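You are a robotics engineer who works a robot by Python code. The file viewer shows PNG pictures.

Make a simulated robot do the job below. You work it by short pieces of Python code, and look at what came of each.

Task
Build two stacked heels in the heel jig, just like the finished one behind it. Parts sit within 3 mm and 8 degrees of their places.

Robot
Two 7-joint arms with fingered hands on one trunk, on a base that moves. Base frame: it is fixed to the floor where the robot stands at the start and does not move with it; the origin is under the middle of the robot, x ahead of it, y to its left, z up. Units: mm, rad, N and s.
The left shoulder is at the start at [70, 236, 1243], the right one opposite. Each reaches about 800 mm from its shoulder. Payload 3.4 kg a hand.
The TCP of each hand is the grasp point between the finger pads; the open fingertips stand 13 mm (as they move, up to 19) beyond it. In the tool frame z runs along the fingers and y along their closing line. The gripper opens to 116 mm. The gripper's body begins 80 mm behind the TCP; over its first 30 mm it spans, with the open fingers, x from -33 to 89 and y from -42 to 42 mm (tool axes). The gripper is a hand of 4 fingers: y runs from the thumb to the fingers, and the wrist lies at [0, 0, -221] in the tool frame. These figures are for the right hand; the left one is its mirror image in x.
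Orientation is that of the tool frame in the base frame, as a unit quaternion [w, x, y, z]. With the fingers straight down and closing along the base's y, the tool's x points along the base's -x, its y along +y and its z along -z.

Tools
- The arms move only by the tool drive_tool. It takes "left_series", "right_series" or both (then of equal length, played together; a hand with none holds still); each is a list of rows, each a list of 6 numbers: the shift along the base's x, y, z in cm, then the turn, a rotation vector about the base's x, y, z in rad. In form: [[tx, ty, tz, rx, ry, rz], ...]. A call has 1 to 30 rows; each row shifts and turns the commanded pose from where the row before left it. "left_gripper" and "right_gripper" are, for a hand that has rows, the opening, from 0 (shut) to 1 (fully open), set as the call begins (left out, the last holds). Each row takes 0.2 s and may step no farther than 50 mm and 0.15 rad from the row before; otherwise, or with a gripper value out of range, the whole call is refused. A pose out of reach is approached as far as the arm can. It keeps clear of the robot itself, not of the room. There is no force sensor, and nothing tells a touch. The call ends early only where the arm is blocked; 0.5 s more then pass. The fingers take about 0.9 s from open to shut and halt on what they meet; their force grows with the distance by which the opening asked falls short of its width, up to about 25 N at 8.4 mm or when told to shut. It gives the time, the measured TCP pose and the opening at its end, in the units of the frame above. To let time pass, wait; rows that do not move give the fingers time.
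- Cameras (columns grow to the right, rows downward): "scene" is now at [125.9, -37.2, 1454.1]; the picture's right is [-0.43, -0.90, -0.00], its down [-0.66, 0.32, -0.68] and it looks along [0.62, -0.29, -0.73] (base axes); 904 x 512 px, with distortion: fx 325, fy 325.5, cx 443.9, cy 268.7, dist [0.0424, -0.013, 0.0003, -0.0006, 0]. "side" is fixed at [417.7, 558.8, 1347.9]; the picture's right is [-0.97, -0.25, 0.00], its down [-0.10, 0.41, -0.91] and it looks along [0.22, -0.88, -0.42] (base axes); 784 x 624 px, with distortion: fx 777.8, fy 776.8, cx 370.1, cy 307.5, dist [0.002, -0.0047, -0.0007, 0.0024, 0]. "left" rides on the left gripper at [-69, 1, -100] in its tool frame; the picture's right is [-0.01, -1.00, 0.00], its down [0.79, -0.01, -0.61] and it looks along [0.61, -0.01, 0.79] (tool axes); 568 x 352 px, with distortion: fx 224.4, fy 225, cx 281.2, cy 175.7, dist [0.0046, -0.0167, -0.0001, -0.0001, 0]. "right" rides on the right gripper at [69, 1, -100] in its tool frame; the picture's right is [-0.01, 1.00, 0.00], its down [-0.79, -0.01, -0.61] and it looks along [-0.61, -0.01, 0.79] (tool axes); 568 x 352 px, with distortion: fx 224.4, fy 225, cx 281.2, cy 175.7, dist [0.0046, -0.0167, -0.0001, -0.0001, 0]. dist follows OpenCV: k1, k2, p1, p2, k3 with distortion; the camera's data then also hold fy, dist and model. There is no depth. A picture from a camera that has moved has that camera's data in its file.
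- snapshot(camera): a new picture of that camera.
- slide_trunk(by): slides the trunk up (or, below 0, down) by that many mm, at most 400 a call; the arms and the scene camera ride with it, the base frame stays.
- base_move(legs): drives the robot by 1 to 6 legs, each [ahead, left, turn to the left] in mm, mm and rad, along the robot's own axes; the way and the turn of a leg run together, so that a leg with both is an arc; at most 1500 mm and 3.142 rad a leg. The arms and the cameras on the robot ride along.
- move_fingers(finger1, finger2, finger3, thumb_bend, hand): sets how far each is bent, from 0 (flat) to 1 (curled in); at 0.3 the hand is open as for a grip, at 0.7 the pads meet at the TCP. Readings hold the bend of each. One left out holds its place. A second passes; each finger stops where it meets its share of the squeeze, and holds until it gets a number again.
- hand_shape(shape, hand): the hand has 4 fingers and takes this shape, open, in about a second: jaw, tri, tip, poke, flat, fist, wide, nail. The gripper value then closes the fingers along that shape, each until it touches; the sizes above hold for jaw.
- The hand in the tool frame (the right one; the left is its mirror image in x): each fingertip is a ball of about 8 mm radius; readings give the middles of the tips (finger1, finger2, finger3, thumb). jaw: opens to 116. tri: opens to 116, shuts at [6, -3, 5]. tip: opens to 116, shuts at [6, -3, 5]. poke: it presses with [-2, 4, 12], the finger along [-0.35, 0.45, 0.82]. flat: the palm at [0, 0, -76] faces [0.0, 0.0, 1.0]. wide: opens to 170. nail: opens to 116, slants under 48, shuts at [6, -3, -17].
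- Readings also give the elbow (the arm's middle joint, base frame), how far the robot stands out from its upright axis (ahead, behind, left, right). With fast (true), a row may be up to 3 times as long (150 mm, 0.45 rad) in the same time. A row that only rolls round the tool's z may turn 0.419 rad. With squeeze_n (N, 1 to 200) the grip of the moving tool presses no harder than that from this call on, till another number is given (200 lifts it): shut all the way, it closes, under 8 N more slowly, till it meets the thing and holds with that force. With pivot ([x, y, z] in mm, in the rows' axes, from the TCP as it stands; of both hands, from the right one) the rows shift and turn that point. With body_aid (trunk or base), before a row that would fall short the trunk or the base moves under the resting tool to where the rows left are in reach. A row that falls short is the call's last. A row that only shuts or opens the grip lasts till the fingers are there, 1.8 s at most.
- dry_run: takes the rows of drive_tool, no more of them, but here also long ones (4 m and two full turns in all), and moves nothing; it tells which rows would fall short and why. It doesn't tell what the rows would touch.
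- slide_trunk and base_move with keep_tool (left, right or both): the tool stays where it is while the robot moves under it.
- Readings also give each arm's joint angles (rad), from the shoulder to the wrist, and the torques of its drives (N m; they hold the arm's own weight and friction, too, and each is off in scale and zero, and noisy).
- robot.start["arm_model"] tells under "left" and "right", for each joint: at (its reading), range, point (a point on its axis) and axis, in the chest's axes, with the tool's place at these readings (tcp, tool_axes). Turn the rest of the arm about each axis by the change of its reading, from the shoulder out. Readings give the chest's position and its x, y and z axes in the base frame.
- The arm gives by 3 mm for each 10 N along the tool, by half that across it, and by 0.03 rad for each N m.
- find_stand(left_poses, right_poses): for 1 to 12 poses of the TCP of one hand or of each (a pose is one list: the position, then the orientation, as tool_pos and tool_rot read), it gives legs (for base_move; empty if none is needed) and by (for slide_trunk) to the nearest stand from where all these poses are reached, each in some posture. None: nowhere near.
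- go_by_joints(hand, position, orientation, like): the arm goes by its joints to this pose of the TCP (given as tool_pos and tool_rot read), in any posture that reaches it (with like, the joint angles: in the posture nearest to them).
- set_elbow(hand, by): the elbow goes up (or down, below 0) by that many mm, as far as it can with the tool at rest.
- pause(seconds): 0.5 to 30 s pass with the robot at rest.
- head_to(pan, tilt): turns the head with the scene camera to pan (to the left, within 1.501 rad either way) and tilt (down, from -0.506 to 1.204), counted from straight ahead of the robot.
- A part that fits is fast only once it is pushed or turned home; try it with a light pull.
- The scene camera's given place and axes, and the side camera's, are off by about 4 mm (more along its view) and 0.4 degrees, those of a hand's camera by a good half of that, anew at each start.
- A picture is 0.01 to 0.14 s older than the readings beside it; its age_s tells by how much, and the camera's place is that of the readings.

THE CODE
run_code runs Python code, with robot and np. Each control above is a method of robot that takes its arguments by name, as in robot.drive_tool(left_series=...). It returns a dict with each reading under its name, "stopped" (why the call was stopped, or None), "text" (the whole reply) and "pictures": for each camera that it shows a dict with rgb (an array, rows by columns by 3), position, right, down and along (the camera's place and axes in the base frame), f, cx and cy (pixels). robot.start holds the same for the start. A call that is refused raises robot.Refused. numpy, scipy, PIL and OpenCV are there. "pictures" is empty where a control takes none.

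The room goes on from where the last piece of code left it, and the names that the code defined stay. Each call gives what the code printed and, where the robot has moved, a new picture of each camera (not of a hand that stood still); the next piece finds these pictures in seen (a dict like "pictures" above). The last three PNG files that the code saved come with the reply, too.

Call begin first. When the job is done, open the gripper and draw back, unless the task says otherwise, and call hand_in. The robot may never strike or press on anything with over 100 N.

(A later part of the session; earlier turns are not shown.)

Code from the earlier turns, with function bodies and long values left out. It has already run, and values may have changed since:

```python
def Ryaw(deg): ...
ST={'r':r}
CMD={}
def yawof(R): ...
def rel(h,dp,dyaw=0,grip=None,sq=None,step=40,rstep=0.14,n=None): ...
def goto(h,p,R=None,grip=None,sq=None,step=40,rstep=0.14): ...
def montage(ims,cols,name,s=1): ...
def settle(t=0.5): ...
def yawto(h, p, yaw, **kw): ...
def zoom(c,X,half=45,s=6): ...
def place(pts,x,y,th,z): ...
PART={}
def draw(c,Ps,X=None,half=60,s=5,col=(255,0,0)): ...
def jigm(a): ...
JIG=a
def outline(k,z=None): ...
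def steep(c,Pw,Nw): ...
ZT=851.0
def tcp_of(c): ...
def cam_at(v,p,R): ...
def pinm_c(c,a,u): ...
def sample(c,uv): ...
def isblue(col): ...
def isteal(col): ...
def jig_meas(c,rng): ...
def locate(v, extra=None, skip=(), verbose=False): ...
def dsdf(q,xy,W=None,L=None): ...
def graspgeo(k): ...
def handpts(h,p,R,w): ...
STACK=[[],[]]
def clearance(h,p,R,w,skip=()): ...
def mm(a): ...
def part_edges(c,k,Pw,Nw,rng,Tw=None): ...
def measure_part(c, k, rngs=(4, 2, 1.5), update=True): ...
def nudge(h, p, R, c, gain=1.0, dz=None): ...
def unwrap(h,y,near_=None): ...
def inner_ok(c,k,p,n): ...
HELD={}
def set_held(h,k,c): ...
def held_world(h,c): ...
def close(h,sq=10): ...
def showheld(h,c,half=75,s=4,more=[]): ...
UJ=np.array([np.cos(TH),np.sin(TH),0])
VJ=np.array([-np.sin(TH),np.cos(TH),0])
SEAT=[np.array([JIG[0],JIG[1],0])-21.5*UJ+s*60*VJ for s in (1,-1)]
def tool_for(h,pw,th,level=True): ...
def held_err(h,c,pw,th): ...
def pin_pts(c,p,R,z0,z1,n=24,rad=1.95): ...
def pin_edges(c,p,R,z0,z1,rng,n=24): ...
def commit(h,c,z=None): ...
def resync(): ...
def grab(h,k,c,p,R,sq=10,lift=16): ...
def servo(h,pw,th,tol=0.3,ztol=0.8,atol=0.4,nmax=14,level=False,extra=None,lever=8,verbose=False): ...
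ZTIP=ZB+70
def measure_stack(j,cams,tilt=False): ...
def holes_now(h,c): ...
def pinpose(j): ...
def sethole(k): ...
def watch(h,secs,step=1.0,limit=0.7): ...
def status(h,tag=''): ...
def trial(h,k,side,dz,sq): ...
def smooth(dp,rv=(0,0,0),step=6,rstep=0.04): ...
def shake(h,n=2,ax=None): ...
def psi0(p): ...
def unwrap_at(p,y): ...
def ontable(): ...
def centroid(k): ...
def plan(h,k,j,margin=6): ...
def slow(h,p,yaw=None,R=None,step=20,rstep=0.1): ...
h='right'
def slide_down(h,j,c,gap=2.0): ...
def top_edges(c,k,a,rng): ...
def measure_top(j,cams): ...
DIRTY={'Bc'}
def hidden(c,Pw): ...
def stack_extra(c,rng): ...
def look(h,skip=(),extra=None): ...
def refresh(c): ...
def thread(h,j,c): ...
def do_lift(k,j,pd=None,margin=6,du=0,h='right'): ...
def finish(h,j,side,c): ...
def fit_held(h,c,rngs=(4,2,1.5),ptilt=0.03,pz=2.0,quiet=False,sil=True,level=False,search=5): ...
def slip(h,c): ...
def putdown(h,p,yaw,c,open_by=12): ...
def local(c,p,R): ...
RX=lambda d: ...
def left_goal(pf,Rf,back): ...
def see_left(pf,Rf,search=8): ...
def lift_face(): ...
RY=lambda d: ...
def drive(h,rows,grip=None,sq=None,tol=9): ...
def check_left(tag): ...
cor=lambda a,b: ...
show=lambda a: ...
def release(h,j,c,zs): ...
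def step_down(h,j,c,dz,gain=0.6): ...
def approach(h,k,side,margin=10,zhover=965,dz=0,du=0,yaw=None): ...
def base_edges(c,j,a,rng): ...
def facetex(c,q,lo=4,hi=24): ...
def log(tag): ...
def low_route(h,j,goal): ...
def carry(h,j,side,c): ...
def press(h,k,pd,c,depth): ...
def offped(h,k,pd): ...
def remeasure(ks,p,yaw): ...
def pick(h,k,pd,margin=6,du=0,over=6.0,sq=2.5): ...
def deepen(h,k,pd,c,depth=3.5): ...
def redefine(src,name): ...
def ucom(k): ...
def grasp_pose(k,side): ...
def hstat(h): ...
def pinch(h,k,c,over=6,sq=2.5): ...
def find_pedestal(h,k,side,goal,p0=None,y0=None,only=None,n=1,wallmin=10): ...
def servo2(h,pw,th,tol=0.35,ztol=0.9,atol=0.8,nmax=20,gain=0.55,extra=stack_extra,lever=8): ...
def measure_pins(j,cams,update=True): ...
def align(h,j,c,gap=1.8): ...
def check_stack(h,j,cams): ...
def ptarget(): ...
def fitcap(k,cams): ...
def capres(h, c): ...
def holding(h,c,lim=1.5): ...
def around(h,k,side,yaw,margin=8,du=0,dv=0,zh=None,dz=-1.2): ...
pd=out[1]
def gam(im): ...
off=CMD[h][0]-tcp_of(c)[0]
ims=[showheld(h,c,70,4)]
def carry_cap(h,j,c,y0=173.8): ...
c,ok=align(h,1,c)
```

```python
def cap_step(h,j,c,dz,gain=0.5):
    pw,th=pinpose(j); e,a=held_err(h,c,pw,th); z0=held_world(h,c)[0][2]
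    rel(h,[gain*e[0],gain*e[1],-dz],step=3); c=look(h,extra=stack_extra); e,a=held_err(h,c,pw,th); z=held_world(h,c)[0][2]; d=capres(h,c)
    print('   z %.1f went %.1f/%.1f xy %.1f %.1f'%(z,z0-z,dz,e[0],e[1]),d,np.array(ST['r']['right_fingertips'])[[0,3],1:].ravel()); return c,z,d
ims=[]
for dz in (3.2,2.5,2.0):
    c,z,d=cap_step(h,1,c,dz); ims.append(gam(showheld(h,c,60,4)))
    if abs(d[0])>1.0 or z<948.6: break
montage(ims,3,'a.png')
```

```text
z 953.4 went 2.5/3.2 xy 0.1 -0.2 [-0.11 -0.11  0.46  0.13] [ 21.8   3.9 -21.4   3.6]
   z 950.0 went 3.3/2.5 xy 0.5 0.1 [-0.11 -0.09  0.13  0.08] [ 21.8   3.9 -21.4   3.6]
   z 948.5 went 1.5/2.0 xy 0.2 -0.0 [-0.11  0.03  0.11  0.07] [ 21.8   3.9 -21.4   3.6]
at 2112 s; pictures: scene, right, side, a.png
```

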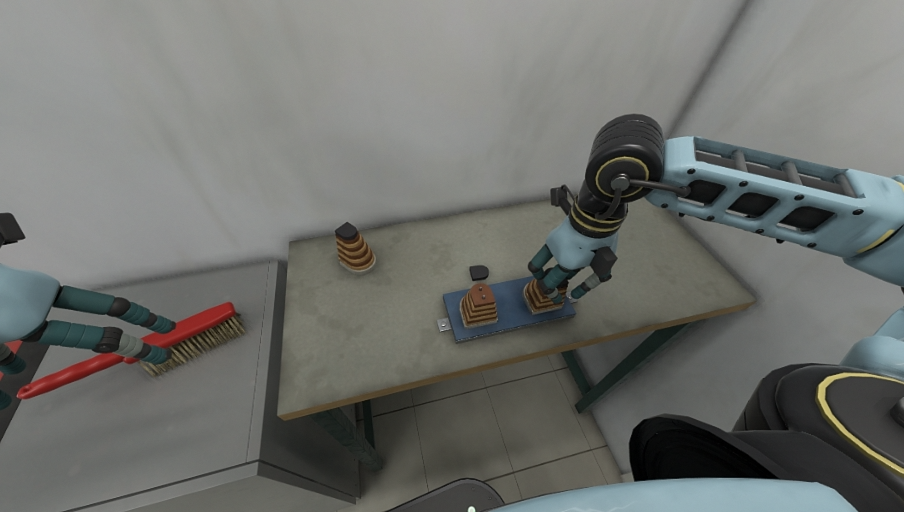

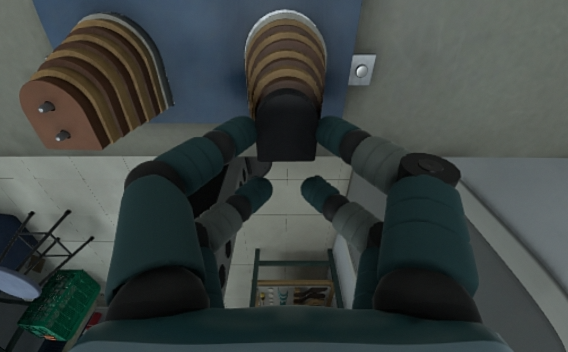

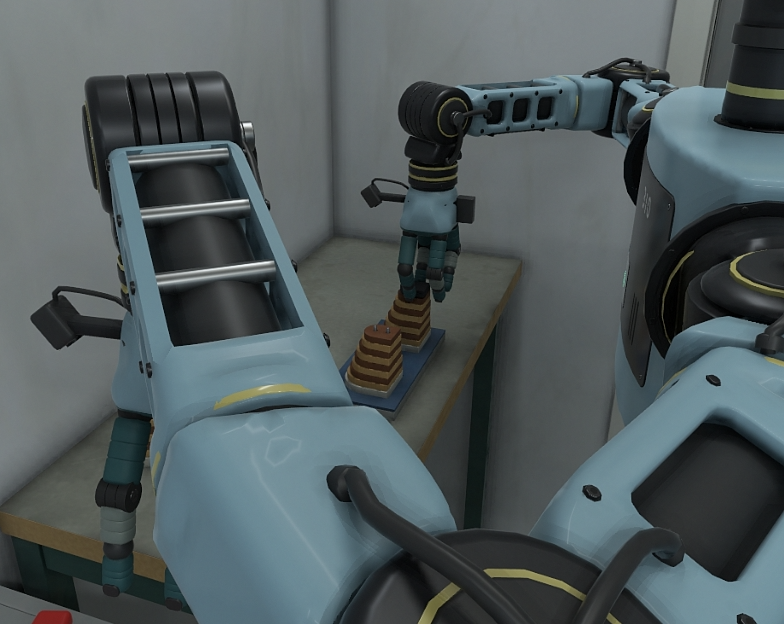

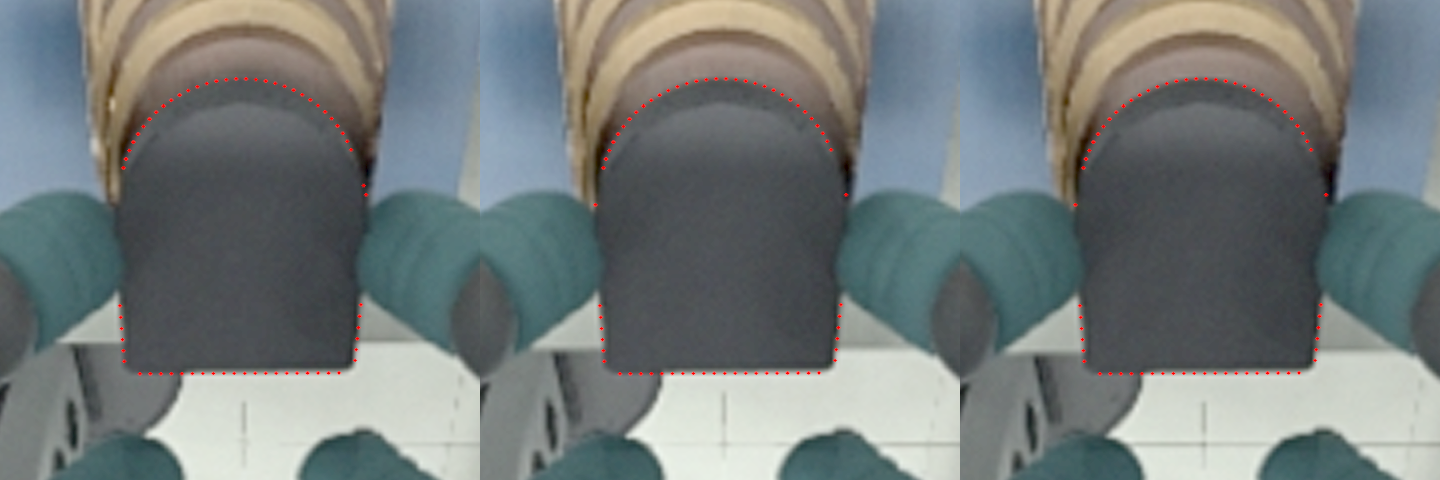

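```python
c,z,d=cap_step(h,1,c,1.3)
zs=PART[STACK[1][-1]]['z']+9; ST['hold']=None; dz,ims=release(h,1,c,zs); print(STACK,dz,PART['K1'])
montage([gam(i) for i in ims],2,'a.png')
```

```text
z 947.1 went 1.4/1.3 xy 0.6 0.8 [0.15 0.08 0.06 0.36] [ 21.8   3.9 -21.4   3.6]
  top K1 off pins [-0.52 -0.4 ] 0.7 deg z err 0.39 n [58, 59, 55] res 0.17
[['W1', 'Td', 'Be', 'Te', 'Bb', 'Ta', 'Bc', 'Tc', 'Bf'], ['W2', 'Tg', 'Bg', 'Tf', 'Bh', 'Tb', 'Ba', 'Th', 'Bd', 'K1']] 0.39387428660256774 {'x': np.float64(582.183102956527), 'y': np.float64(-360.82132427842055), 'th': np.float64(-0.09389279638710749), 'z': np.float64(947.8960938227749), 'W': 31, 'L': 36, 'e': 10}
at 2121 s; pictures: scene, right, side, a.png
```

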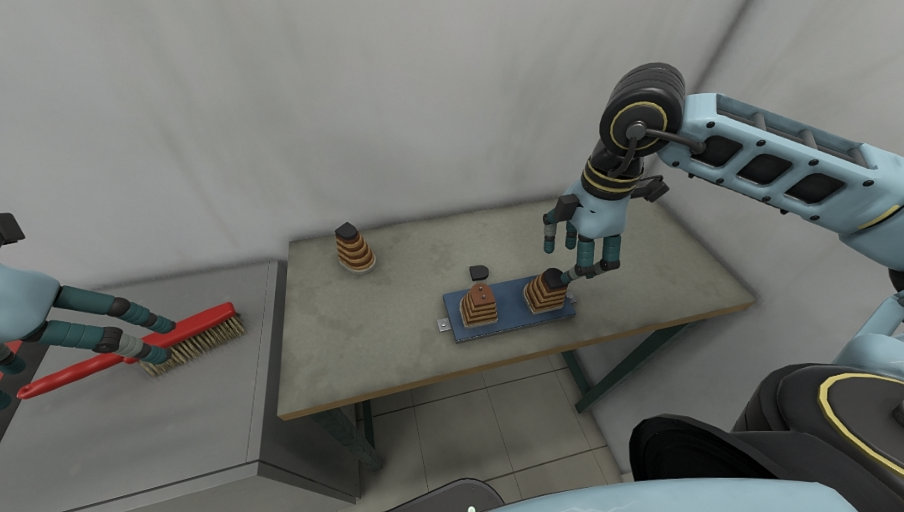

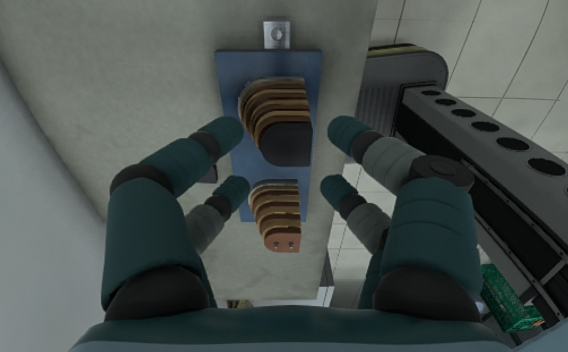

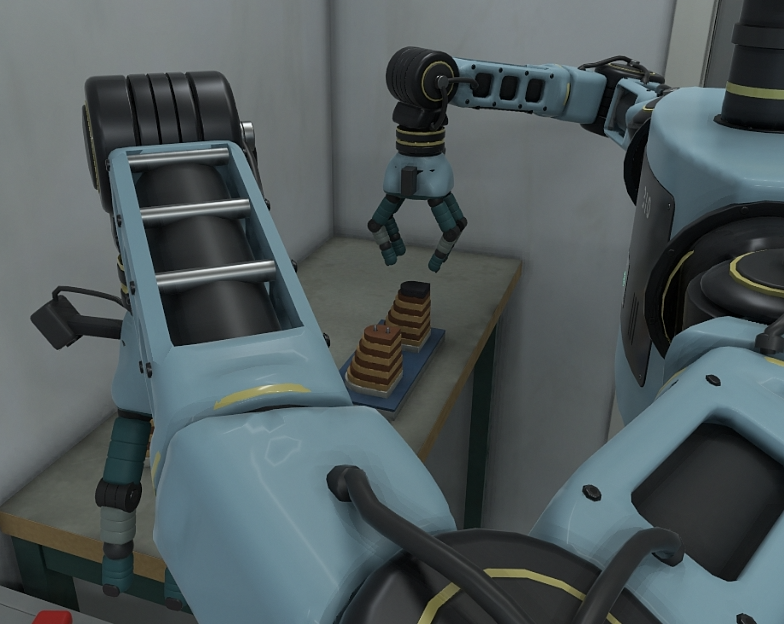

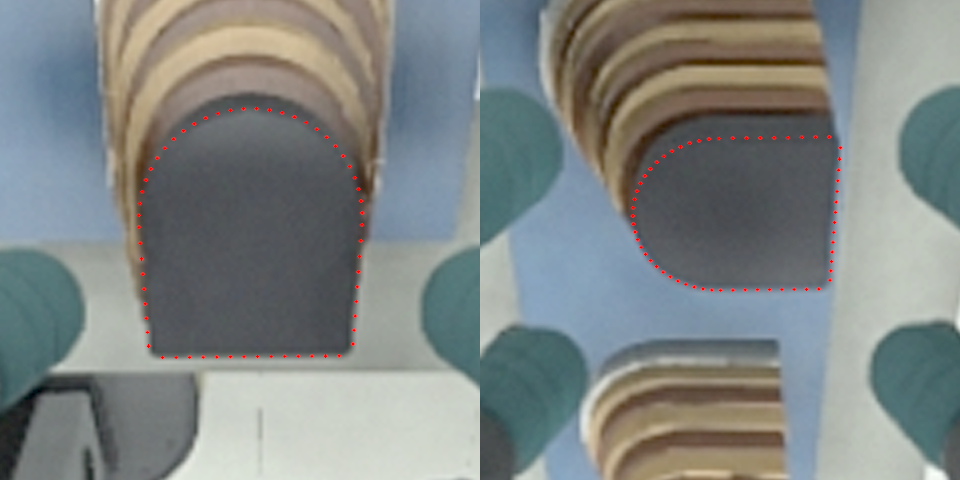

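```python
c=remeasure(['K2'],[715,-280,985],150); q=PART['K2']; print(q)
def endpose():
    q=PART['K2']; y=np.degrees(q['th'])+270; R=Ryaw(y); pc=place([[8,0]],q['x'],q['y'],q['th'],ZT+13)[0]; return pc-R.apply([-19,0,0]),R,y
p,R,y=endpose(); print(p,y,clearance(h,p,R,46,skip=('K2',)),clearance(h,p+[35,0,0],R,46,skip=('K2',)))
yawto(h,[p[0],p[1],985],y,grip=46/116,sq=6); goto(h,[p[0],p[1],ZT+13+35])
for zz in (15,15,3):
    c=look(h,skip=('K2',)); m=measure_part(c,'K2'); p,R,y=endpose(); print(m,R.inv().apply(p-tcp_of(c)[0])); nudge(h,p+[0,0,zz],R,c)
c=look(h,skip=('K2',)); m=measure_part(c,'K2'); p,R,y=endpose(); nudge(h,p+[0,0,0.2],R,c); c=look(h,skip=('K2',)); print(measure_part(c,'K2'),R.inv().apply(endpose()[0]-tcp_of(c)[0]))
montage([gam(draw(c,[outline('K2')],centroid('K2'),70,4))],1,'a.png')
```

```text
remeasured K2 (array([ 0.08, -1.02, -0.06]), 53, 0.07, False) [0.35 0.29 0.23]
{'x': np.float64(702.2010654785257), 'y': np.float64(-279.35229169876357), 'th': np.float64(-1.7435739070400285), 'z': 859.8, 'W': 31, 'L': 36, 'e': 10}
[ 719.54 -290.5   864.  ] 170.10057385747103 [('jig', 27.8), ('W1', 48.0), ('Td', 50.0)] [('wall', 25.5), ('jig', 62.3), ('W1', 82.8)]
(array([ 0.2 , -0.11,  0.18]), 55, 0.1, False) [ 2.34  1.44 37.84]
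(array([ 0.42,  0.44, -0.08]), 55, 0.08, False) [ 0.41  0.41 14.38]
(array([-0.19, -1.76, -0.1 ]), 55, 0.07, False) [-0.56 -0.22 15.3 ]
(array([-0.08, -0.56, -0.43]), 51, 0.09, False) [ 0.89 -0.2  -0.63]
at 2131 s; pictures: scene, right, side, a.png
```

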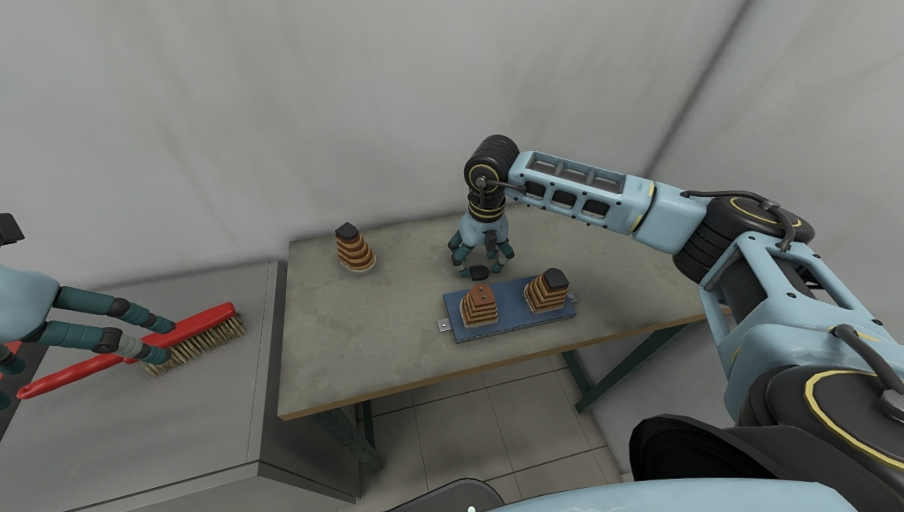

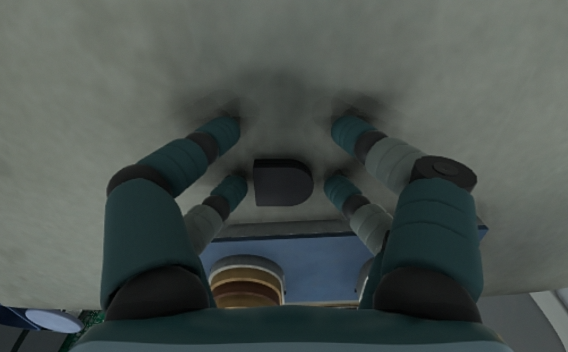

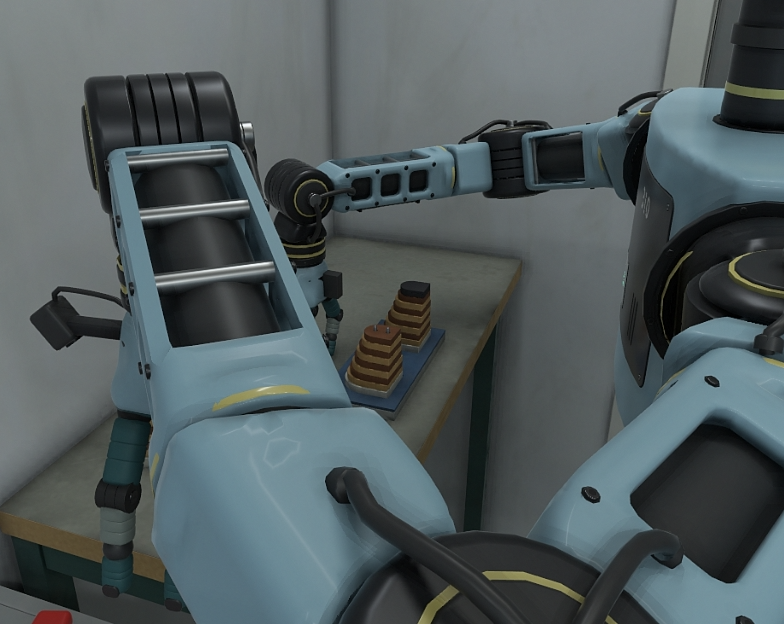

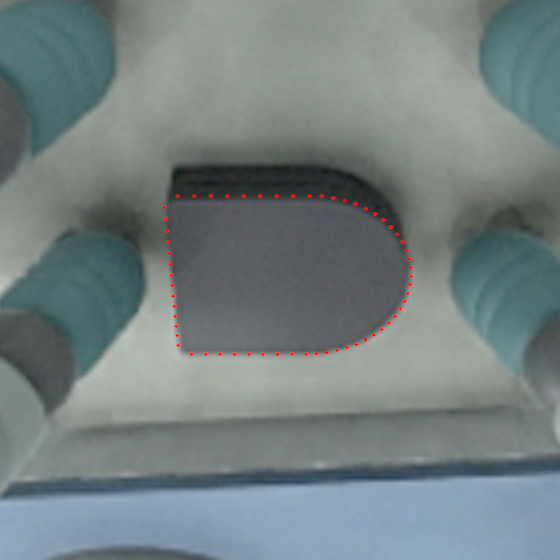

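```python
set_held(h,'K2',c); drive(h,[[0]*6]*4,grip=31/116,sq=2.5); r=settle(); print(r['right_fingertips'])
slow(h,CMD[h][0]+[0,0,3],step=3); slow(h,CMD[h][0]+30*UJ,step=4); c=look(h,skip=('K2',)); ims=[gam(zoom(c,held_world(h,c)[0],70,4))]
slow(h,CMD[h][0]+[0,0,-2],step=3); drive(h,[[0]*6]*3,grip=48/116,sq=6); commit(h,c,859.8)
slow(h,CMD[h][0]+[0,0,35],step=8); c=look(h,skip=('K2',)); print(measure_part(c,'K2',rngs=(6,4,2,1.5)),PART['K2'])
ims.append(gam(draw(c,[outline('K2')],centroid('K2'),70,4))); montage(ims,2,'a.png')
p,y,w=grasp_pose('K2',-1); print(p,y,clearance(h,p,Ryaw(y),w+8,skip=('K2',)))
```

```text
[[19.5, 24.4, 5.3], [-18.9, 23.3, 4.9], [-19.2, -25.4, 4.9], [18.7, -24.6, 4.8]]
(array([ 0.19, -1.07, -0.73]), 55, 0.07, False) {'x': np.float64(734.4093555707307), 'y': np.float64(-284.9632375194062), 'th': np.float64(-1.763033494307096), 'z': 859.8, 'W': 31, 'L': 36, 'e': 10}
[ 736.79 -272.71  864.  ] 78.98562163600155 [('jig', 26.4), ('Td', 36.6), ('Be', 37.2)]
at 2142 s; pictures: scene, right, side, a.png
```

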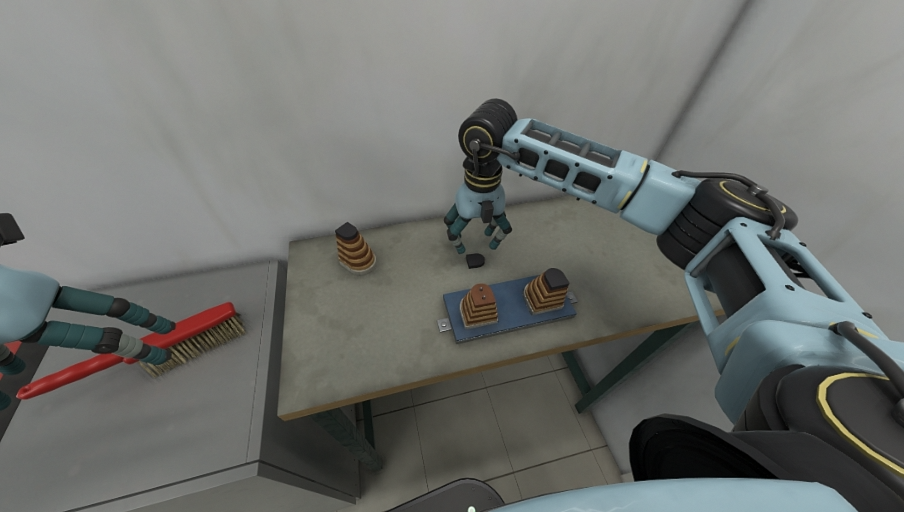

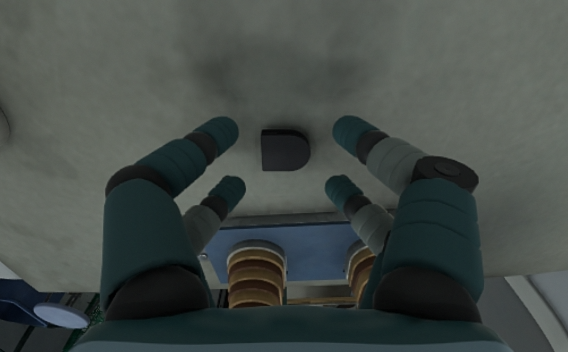

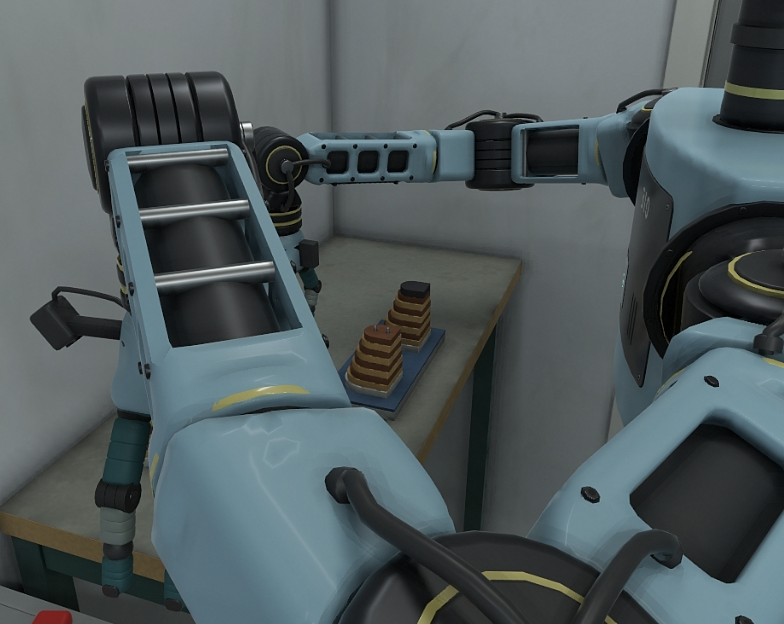

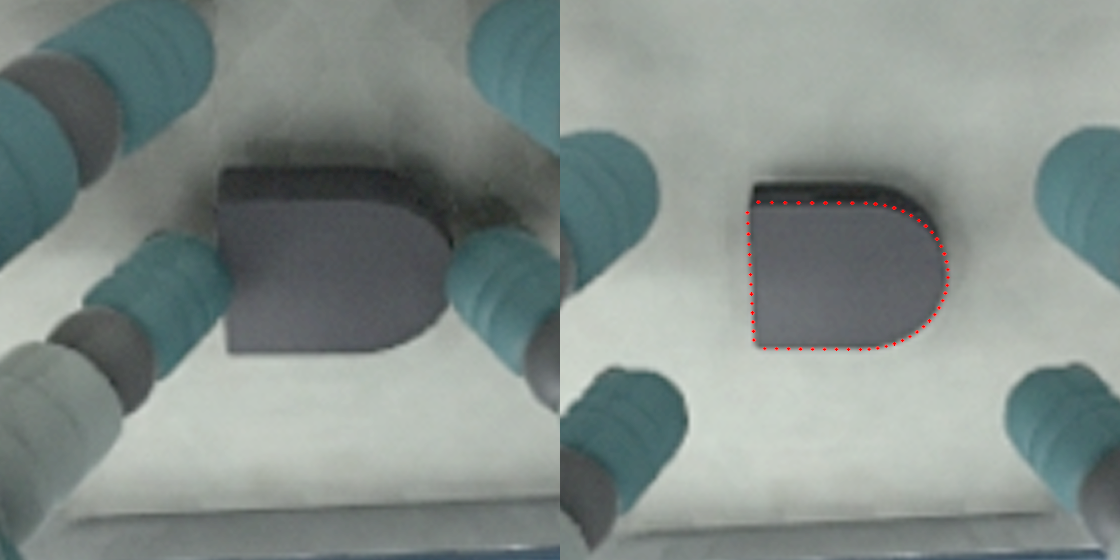

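```python
corner=JIG[:2]+47.44*UJ[:2]+109.97*VJ[:2]; dg=(UJ+VJ)[:2]/np.sqrt(2); yc=np.degrees(np.arctan2(dg[1],dg[0])); Rc=Ryaw(yc)
pc=np.r_[corner-8*dg,866.6+9]-Rc.apply([19,0.8,0]); print(corner,yc,pc,psi0(pc)-yc,clearance(h,pc,Rc,28,skip=('K2',)),clearance(h,pc+[0,0,12],Rc,28,skip=('K2',)))
c=around(h,'K2',-1,79,zh=925)
c=pinch(h,'K2',c); fit_held(h,c,level=True,quiet=True); print(hstat(h),capres(h,c)); ims=[showheld(h,c,60,4)]
slow(h,CMD[h][0]+[0,0,27],step=4); c=look(h); print(capres(h,c),tcp_of(c)[0]); ims.append(showheld(h,c,60,4))
p0=tcp_of(c)[0]; via=pc+[*(28*dg),0]
for a,b,ya,yb in ((p0,via,79,yc),(via,pc,yc,yc)):
    print(min((clearance(h,np.r_[(a+(b-a)*t)[:2],p0[2]],Ryaw(ya+(yb-ya)*t),28,skip=('K2',))[0] for t in np.linspace(0,1,12)),key=lambda a:a[1]))
montage([gam(i) for i in ims],2,'a.png')
```

```text
[ 670.62 -198.2 ] 38.830000000000005 [ 679.69 -191.92  875.6 ] 114.9461574096334 [('jig', 1.7), ('tab', 11.6), ('W1', 14.6)] [('jig', 10.1), ('tab', 21.1), ('W1', 25.3)]
  tcp z 863.61 err in tool [0.1  0.34]
  closed w 27.9 of 31 [ 22.9   2.9  19.    2.5 -17.3   3.7 -20.8   3.6]
   com [19.    1.57  3.93] pitch 0.3 roll 0.0 twist 0.1
com [18.79  1.56  4.22] pitch 0.3 roll 0.0 twist 0.0 [-0.03  0.08 -0.01  0.15]
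[-0.09 -0.5   0.03  0.4 ] [ 736.81 -273.67  889.96]
('jig', 13.0)
('jig', 12.2)
at 2159 s; pictures: scene, right, side, a.png
```

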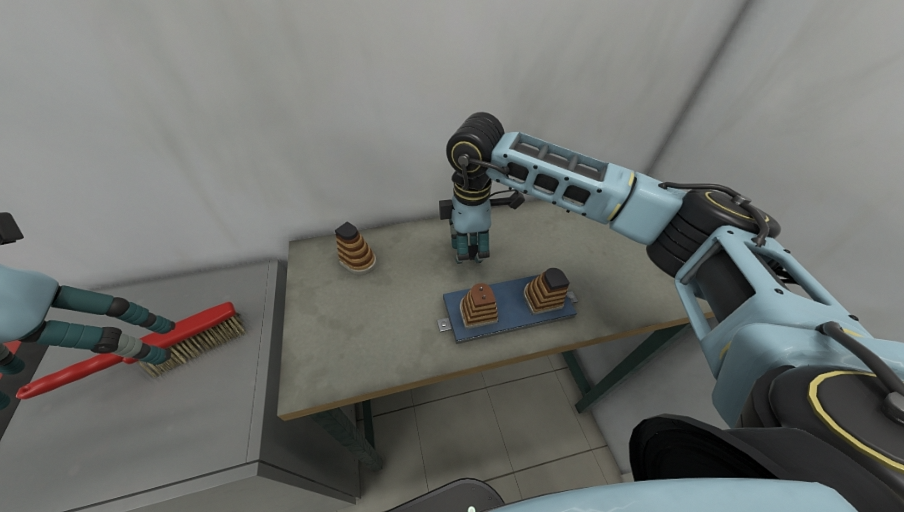

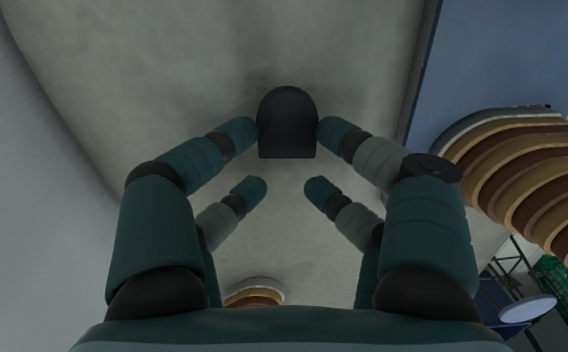

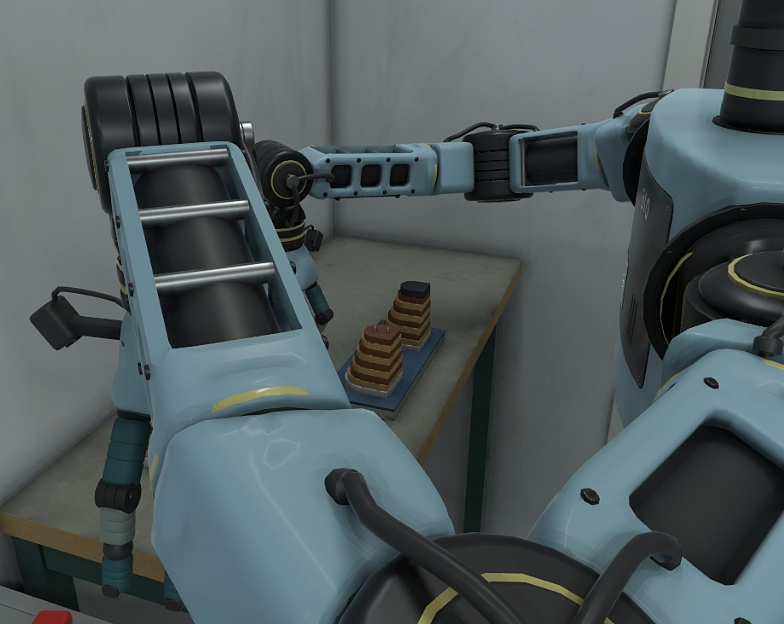

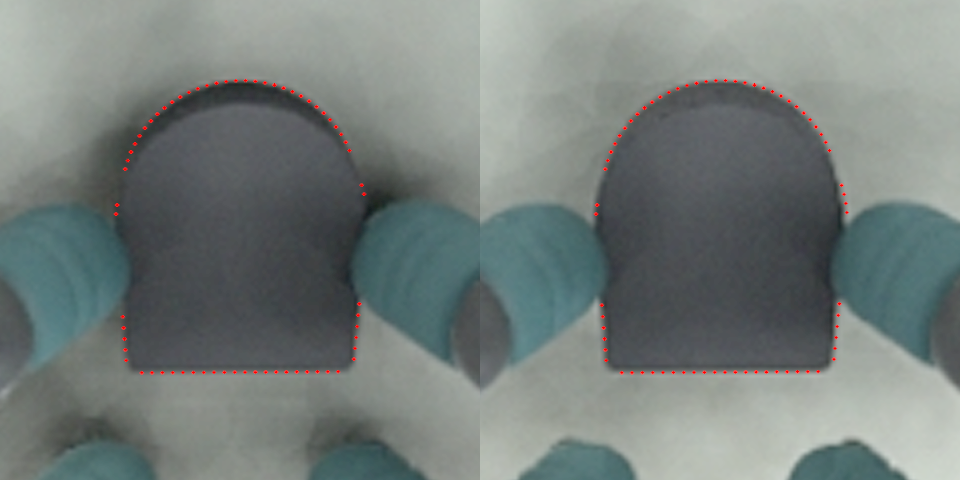

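```python
fit_held(h,c,quiet=True,pz=0.5,ptilt=0.02)
pc=np.r_[corner-7*dg,866.6+9]-Rc.apply([19,1.2,0]); via=pc+[*(28*dg),0]
off=CMD[h][0]-tcp_of(c)[0]; z=CMD[h][0][2]
slow(h,[via[0]+off[0],via[1]+off[1],z],yaw=yc,step=6,rstep=0.05); c=look(h); print(holding(h,c,1.0))
off=CMD[h][0]-tcp_of(c)[0]; slow(h,[pc[0]+off[0],pc[1]+off[1],z],step=5); c=look(h); print(capres(h,c),tcp_of(c)[0],c['n'],c['sd'][:3])
ims=[showheld(h,c,90,3,more=[np.array([[*corner,866.6]])])]
zc=866.6+9+HELD[h]['p'][2]
for i in range(3):
    nudge(h,[*pc[:2],zc+2.5],Rc,c); c=look(h); print(tcp_of(c)[0]-pc)
    if np.linalg.norm((pc-tcp_of(c)[0])[:2])<1.0: break
nudge(h,pc+[0,0,-0.5],Rc,c); c=look(h); print(tcp_of(c)[0]-pc)
for i in range(2):
    e=tcp_of(c)[0][2]-(pc[2]-0.1)
    if e>0.4: rel(h,[0,0,-min(e+0.5,2.0)]); c=look(h); print(tcp_of(c)[0]-pc)
HELD[h]['p']=HELD[h]['p']*[1,1,0]+[0,0,tcp_of(c)[0][2]-875.6+1.5]; drive(h,[[0]*6]*2,sq=3); print(capres(h,c)); ims.append(showheld(h,c,90,3))
slow(h,CMD[h][0]+[0,0,14],step=4); slow(h,CMD[h][0]+[*(40*dg),0],step=6); c=look(h); fit_held(h,c,quiet=True); print(hstat(h),capres(h,c)); ims.append(showheld(h,c,90,3))
montage([gam(i) for i in ims],3,'a.png')
```

```text
[0.05 0.13 0.   0.01]
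[0.05 0.08 0.06 0.01] [ 681.7  -191.74  889.38] (0, [21]) [0.24 0.22 0.55]
[-0.1   0.25  5.91]
[-0.92 -0.19  1.26]
[-1.44 -0.61  0.98]
[-1.04 -0.89 -1.8 ]
[ 2.16  1.33 -1.89  0.07]
com [18.36  1.43 -0.47] pitch 0.3 roll 0.1 twist 0.1 [-0.04  0.16 -0.04  0.17]
at 2176 s; pictures: scene, right, side, a.png
```

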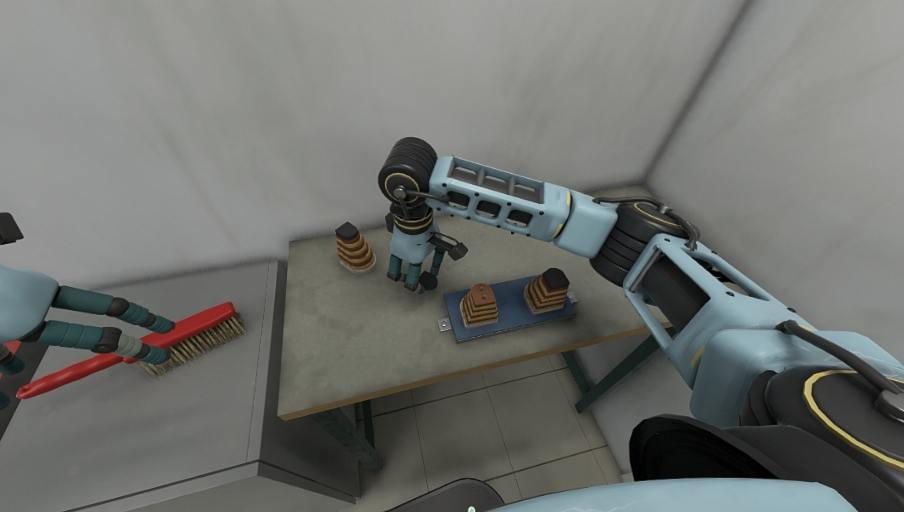

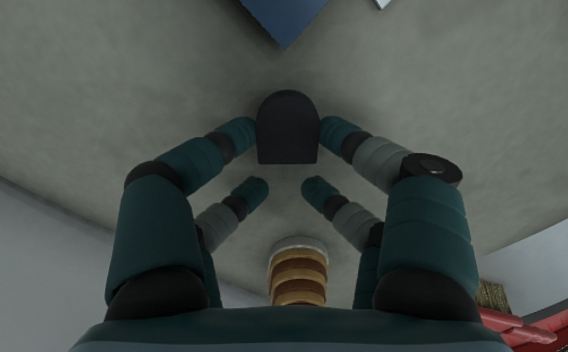

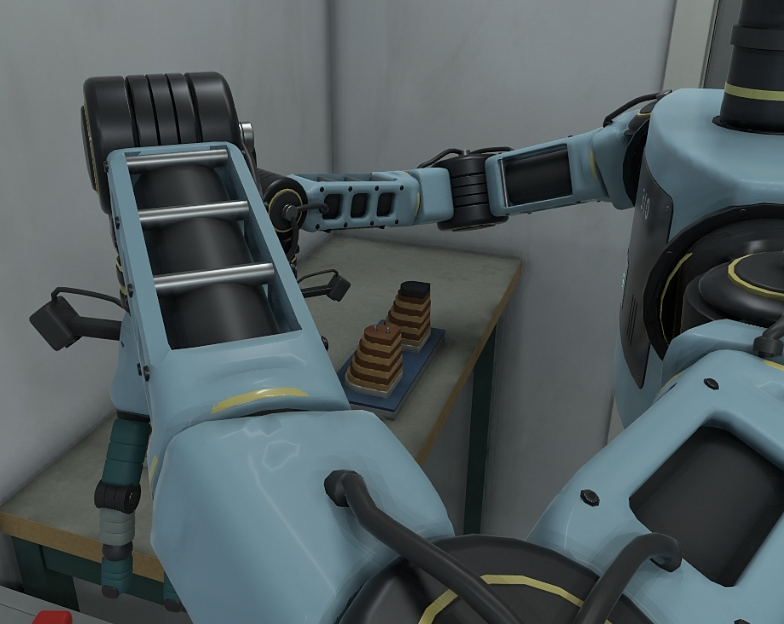

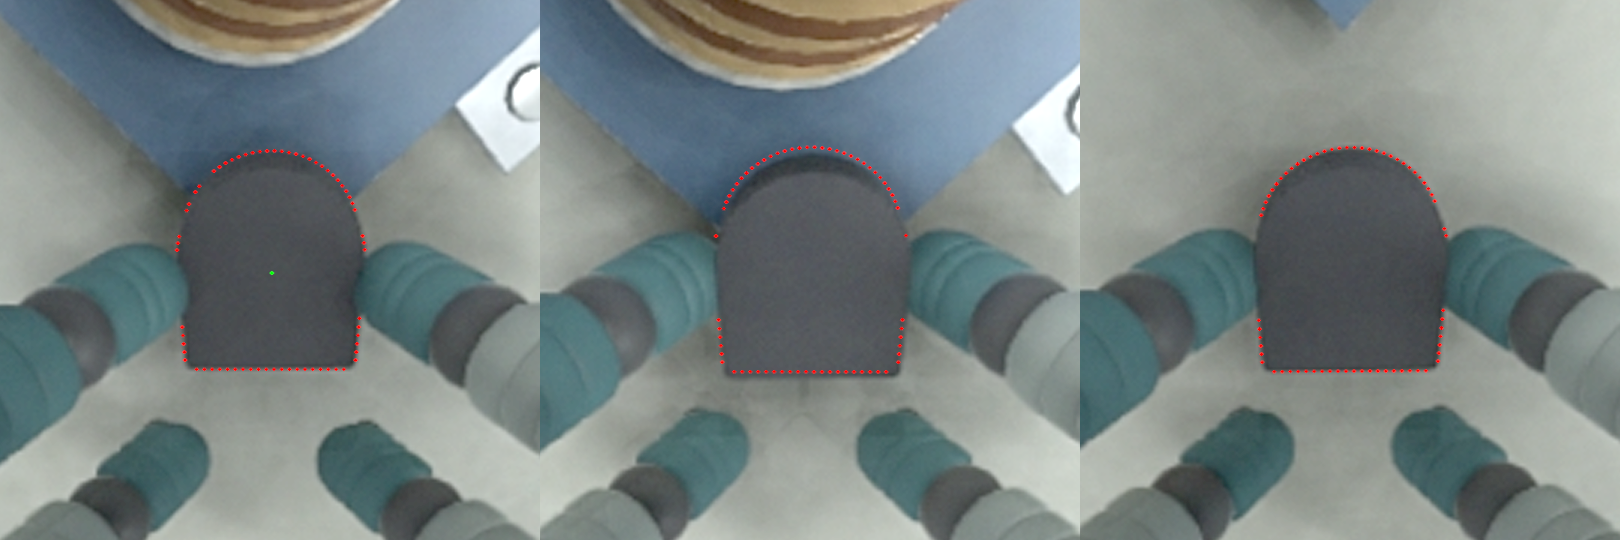

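```python
p0=tcp_of(c)[0]; S=np.r_[(SEAT[0]+128*UJ)[:2],p0[2]]
m=min((clearance(h,p0+(S-p0)*t,Ryaw(yc+(172.5-yc)*t),28,skip=('K2',))[0] for t in np.linspace(0,1,25)),key=lambda a:a[1]); print(m); assert m[1]>8
c=carry_cap(h,0,c)
c,ok=align(h,0,c); print(ok,capres(h,c))
montage([gam(showheld(h,c,75,5))],1,'a.png')
```

```text
('jig', 14.1)
[('jig', 33.0), ('W1', 50.1), ('Td', 52.1)]
  staged [-0.13 -0.17  0.06  0.36]
  up [-0.14 -0.51  0.16  0.49]
   com [18.36  1.2  -0.29] pitch 0.3 roll 0.5 twist -0.1 [-0.03 -0.   -0.    0.12]
  over pins [0.05 0.   0.34 0.36]
   servo [[-0.5, -0.3, -4.6], [0.7, -0.6, -1.1], [0.9, -0.2, -0.7], [0.2, 0.8, -0.2], [-0.9, 0.4, 0.6], [-0.9, 0.4, 0.5], [0.2, -0.4, 0.4]] -0.17 (0, [42, 2, 81]) True
True [ 0.04 -0.01  0.32  0.08]
at 2202 s; pictures: scene, right, side, a.png
```

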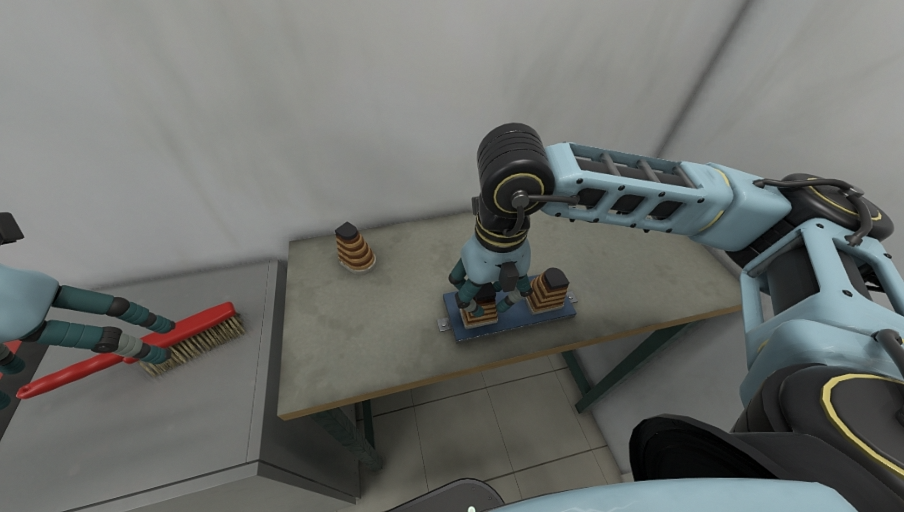

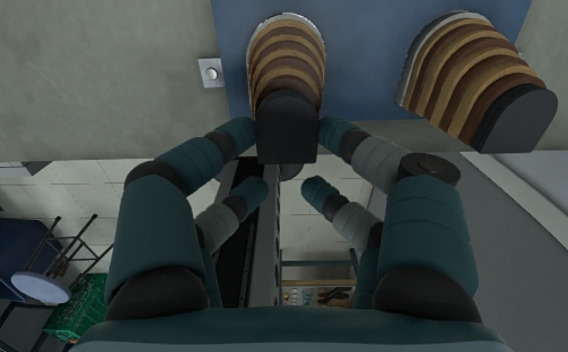

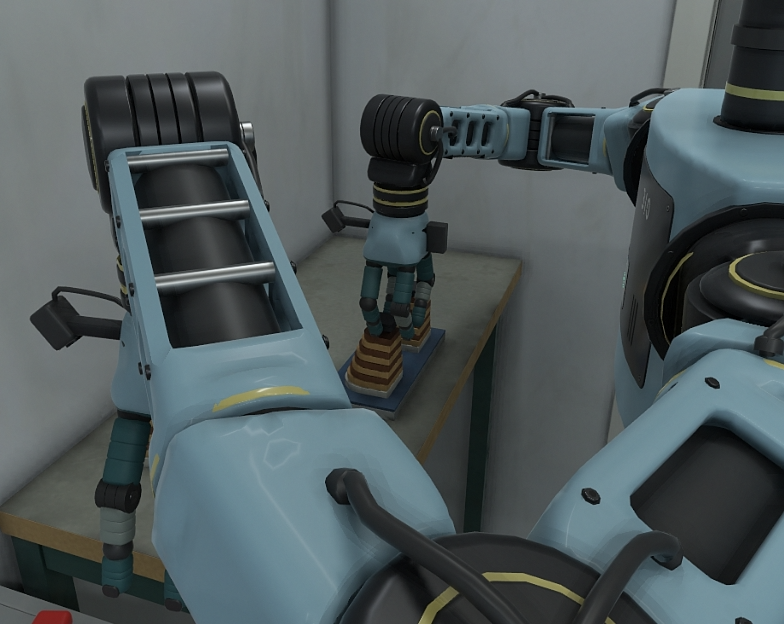

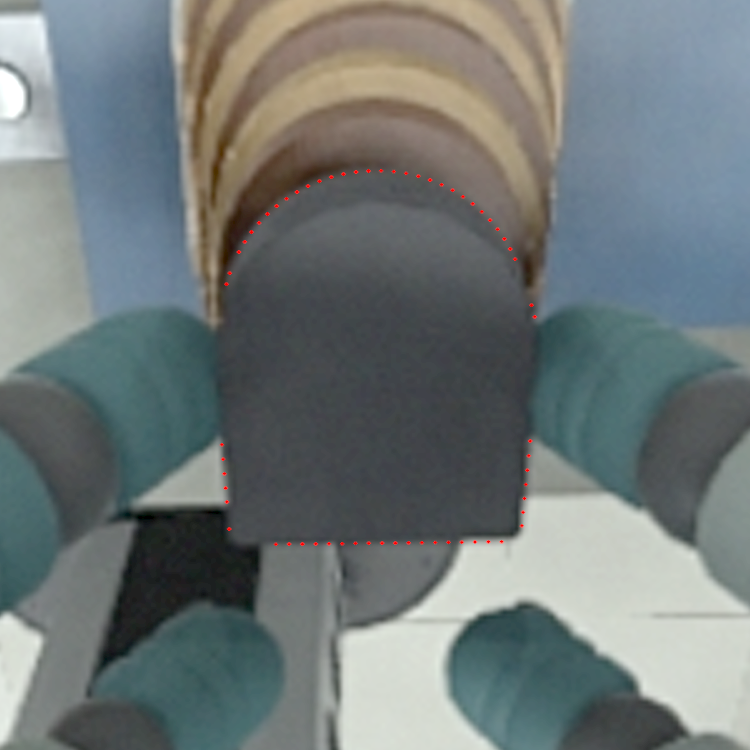

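```python
ims=[]; z=held_world(h,c)[0][2]
for i in range(4):
    dz=min(3.0,z-949.0)
    c,z,d=cap_step(h,0,c,dz); ims.append(gam(showheld(h,c,60,3)))
    if abs(d[0])>1.0 or z<949.9: break
montage(ims,4,'a.png')
```

```text
z 953.0 went 2.5/3.0 xy 0.4 0.1 [ 0.03 -0.01  0.3   0.23] [ 22.5   5.5 -21.2   4.1]
   z 950.3 went 2.7/3.0 xy -0.2 0.9 [ 0.29 -0.06  0.01  0.59] [ 22.5   5.5 -21.2   4.1]
   z 948.9 went 1.4/1.3 xy -0.5 0.4 [ 0.21 -0.03 -0.06  0.46] [ 22.5   5.5 -21.2   4.1]
at 2206 s; pictures: scene, right, side, a.png
```

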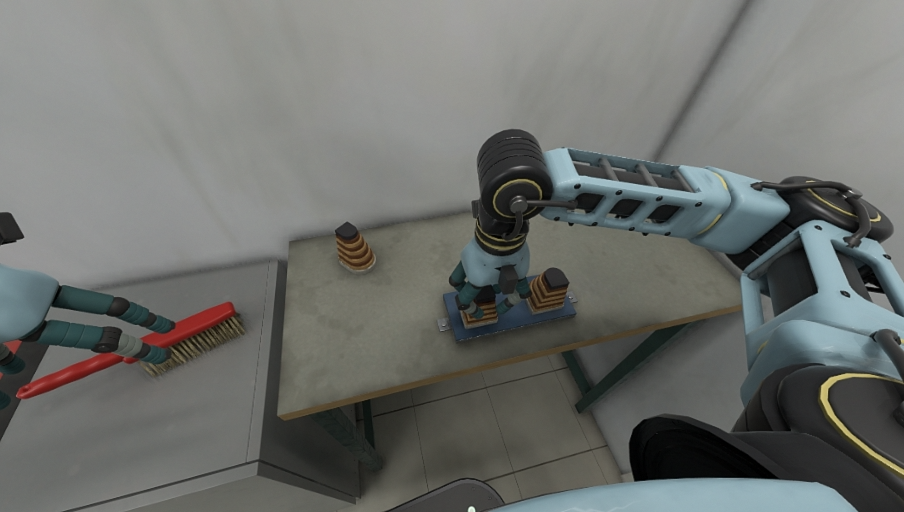

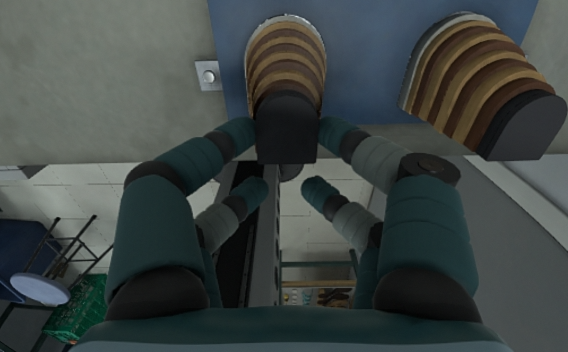

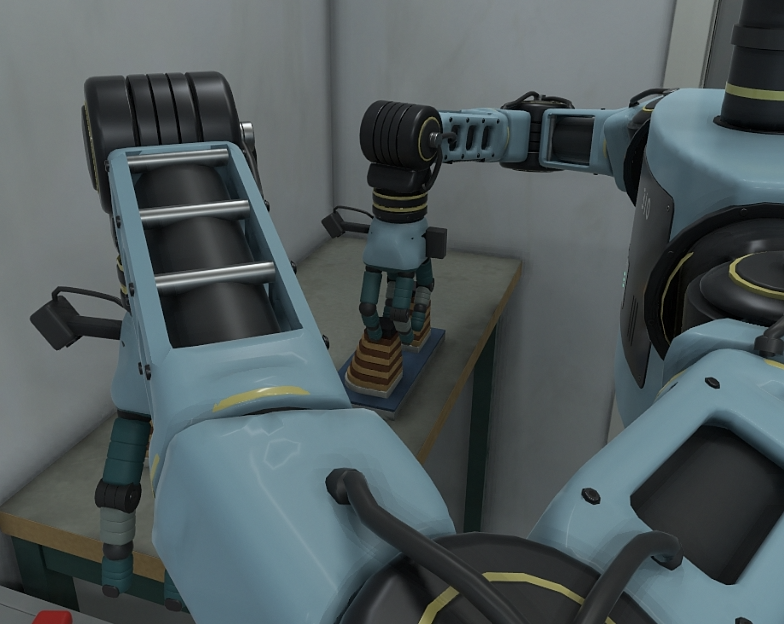

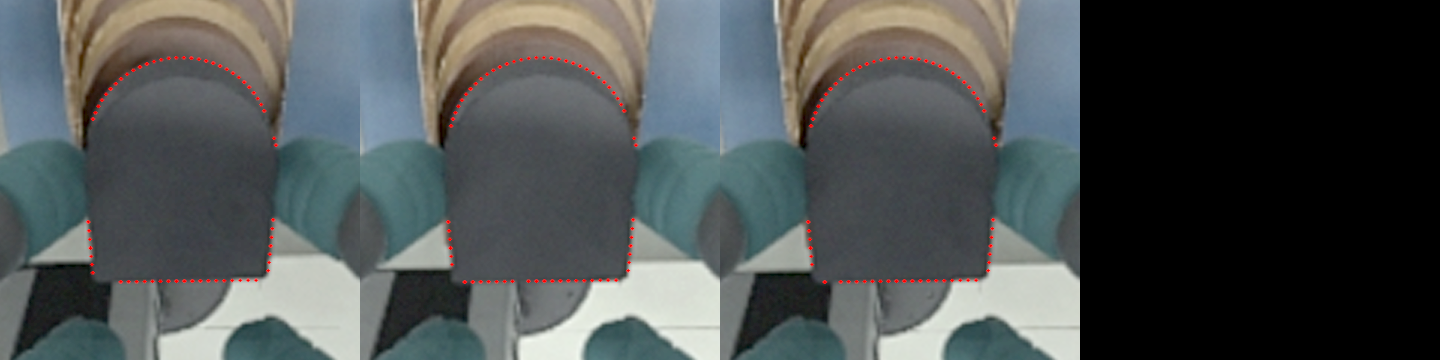

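```python
zs=PART[STACK[0][-1]]['z']+9; ST['hold']=None; dz,ims=release(h,0,c,zs); print(STACK,dz,PART['K2'])
montage([gam(i) for i in ims],2,'a.png')
```

```text
top K2 off pins [ 0.55 -0.4 ] 0.8 deg z err 0.42 n [60, 57, 72] res 0.25
[['W1', 'Td', 'Be', 'Te', 'Bb', 'Ta', 'Bc', 'Tc', 'Bf', 'K2'], ['W2', 'Tg', 'Bg', 'Tf', 'Bh', 'Tb', 'Ba', 'Th', 'Bd', 'K1']] 0.41935653327482214 {'x': np.float64(597.2986381688249), 'y': np.float64(-239.74564395279606), 'th': np.float64(-0.11638897399691639), 'z': np.float64(947.6917721093853), 'W': 31, 'L': 36, 'e': 10}
at 2214 s; pictures: scene, right, side, a.png
```

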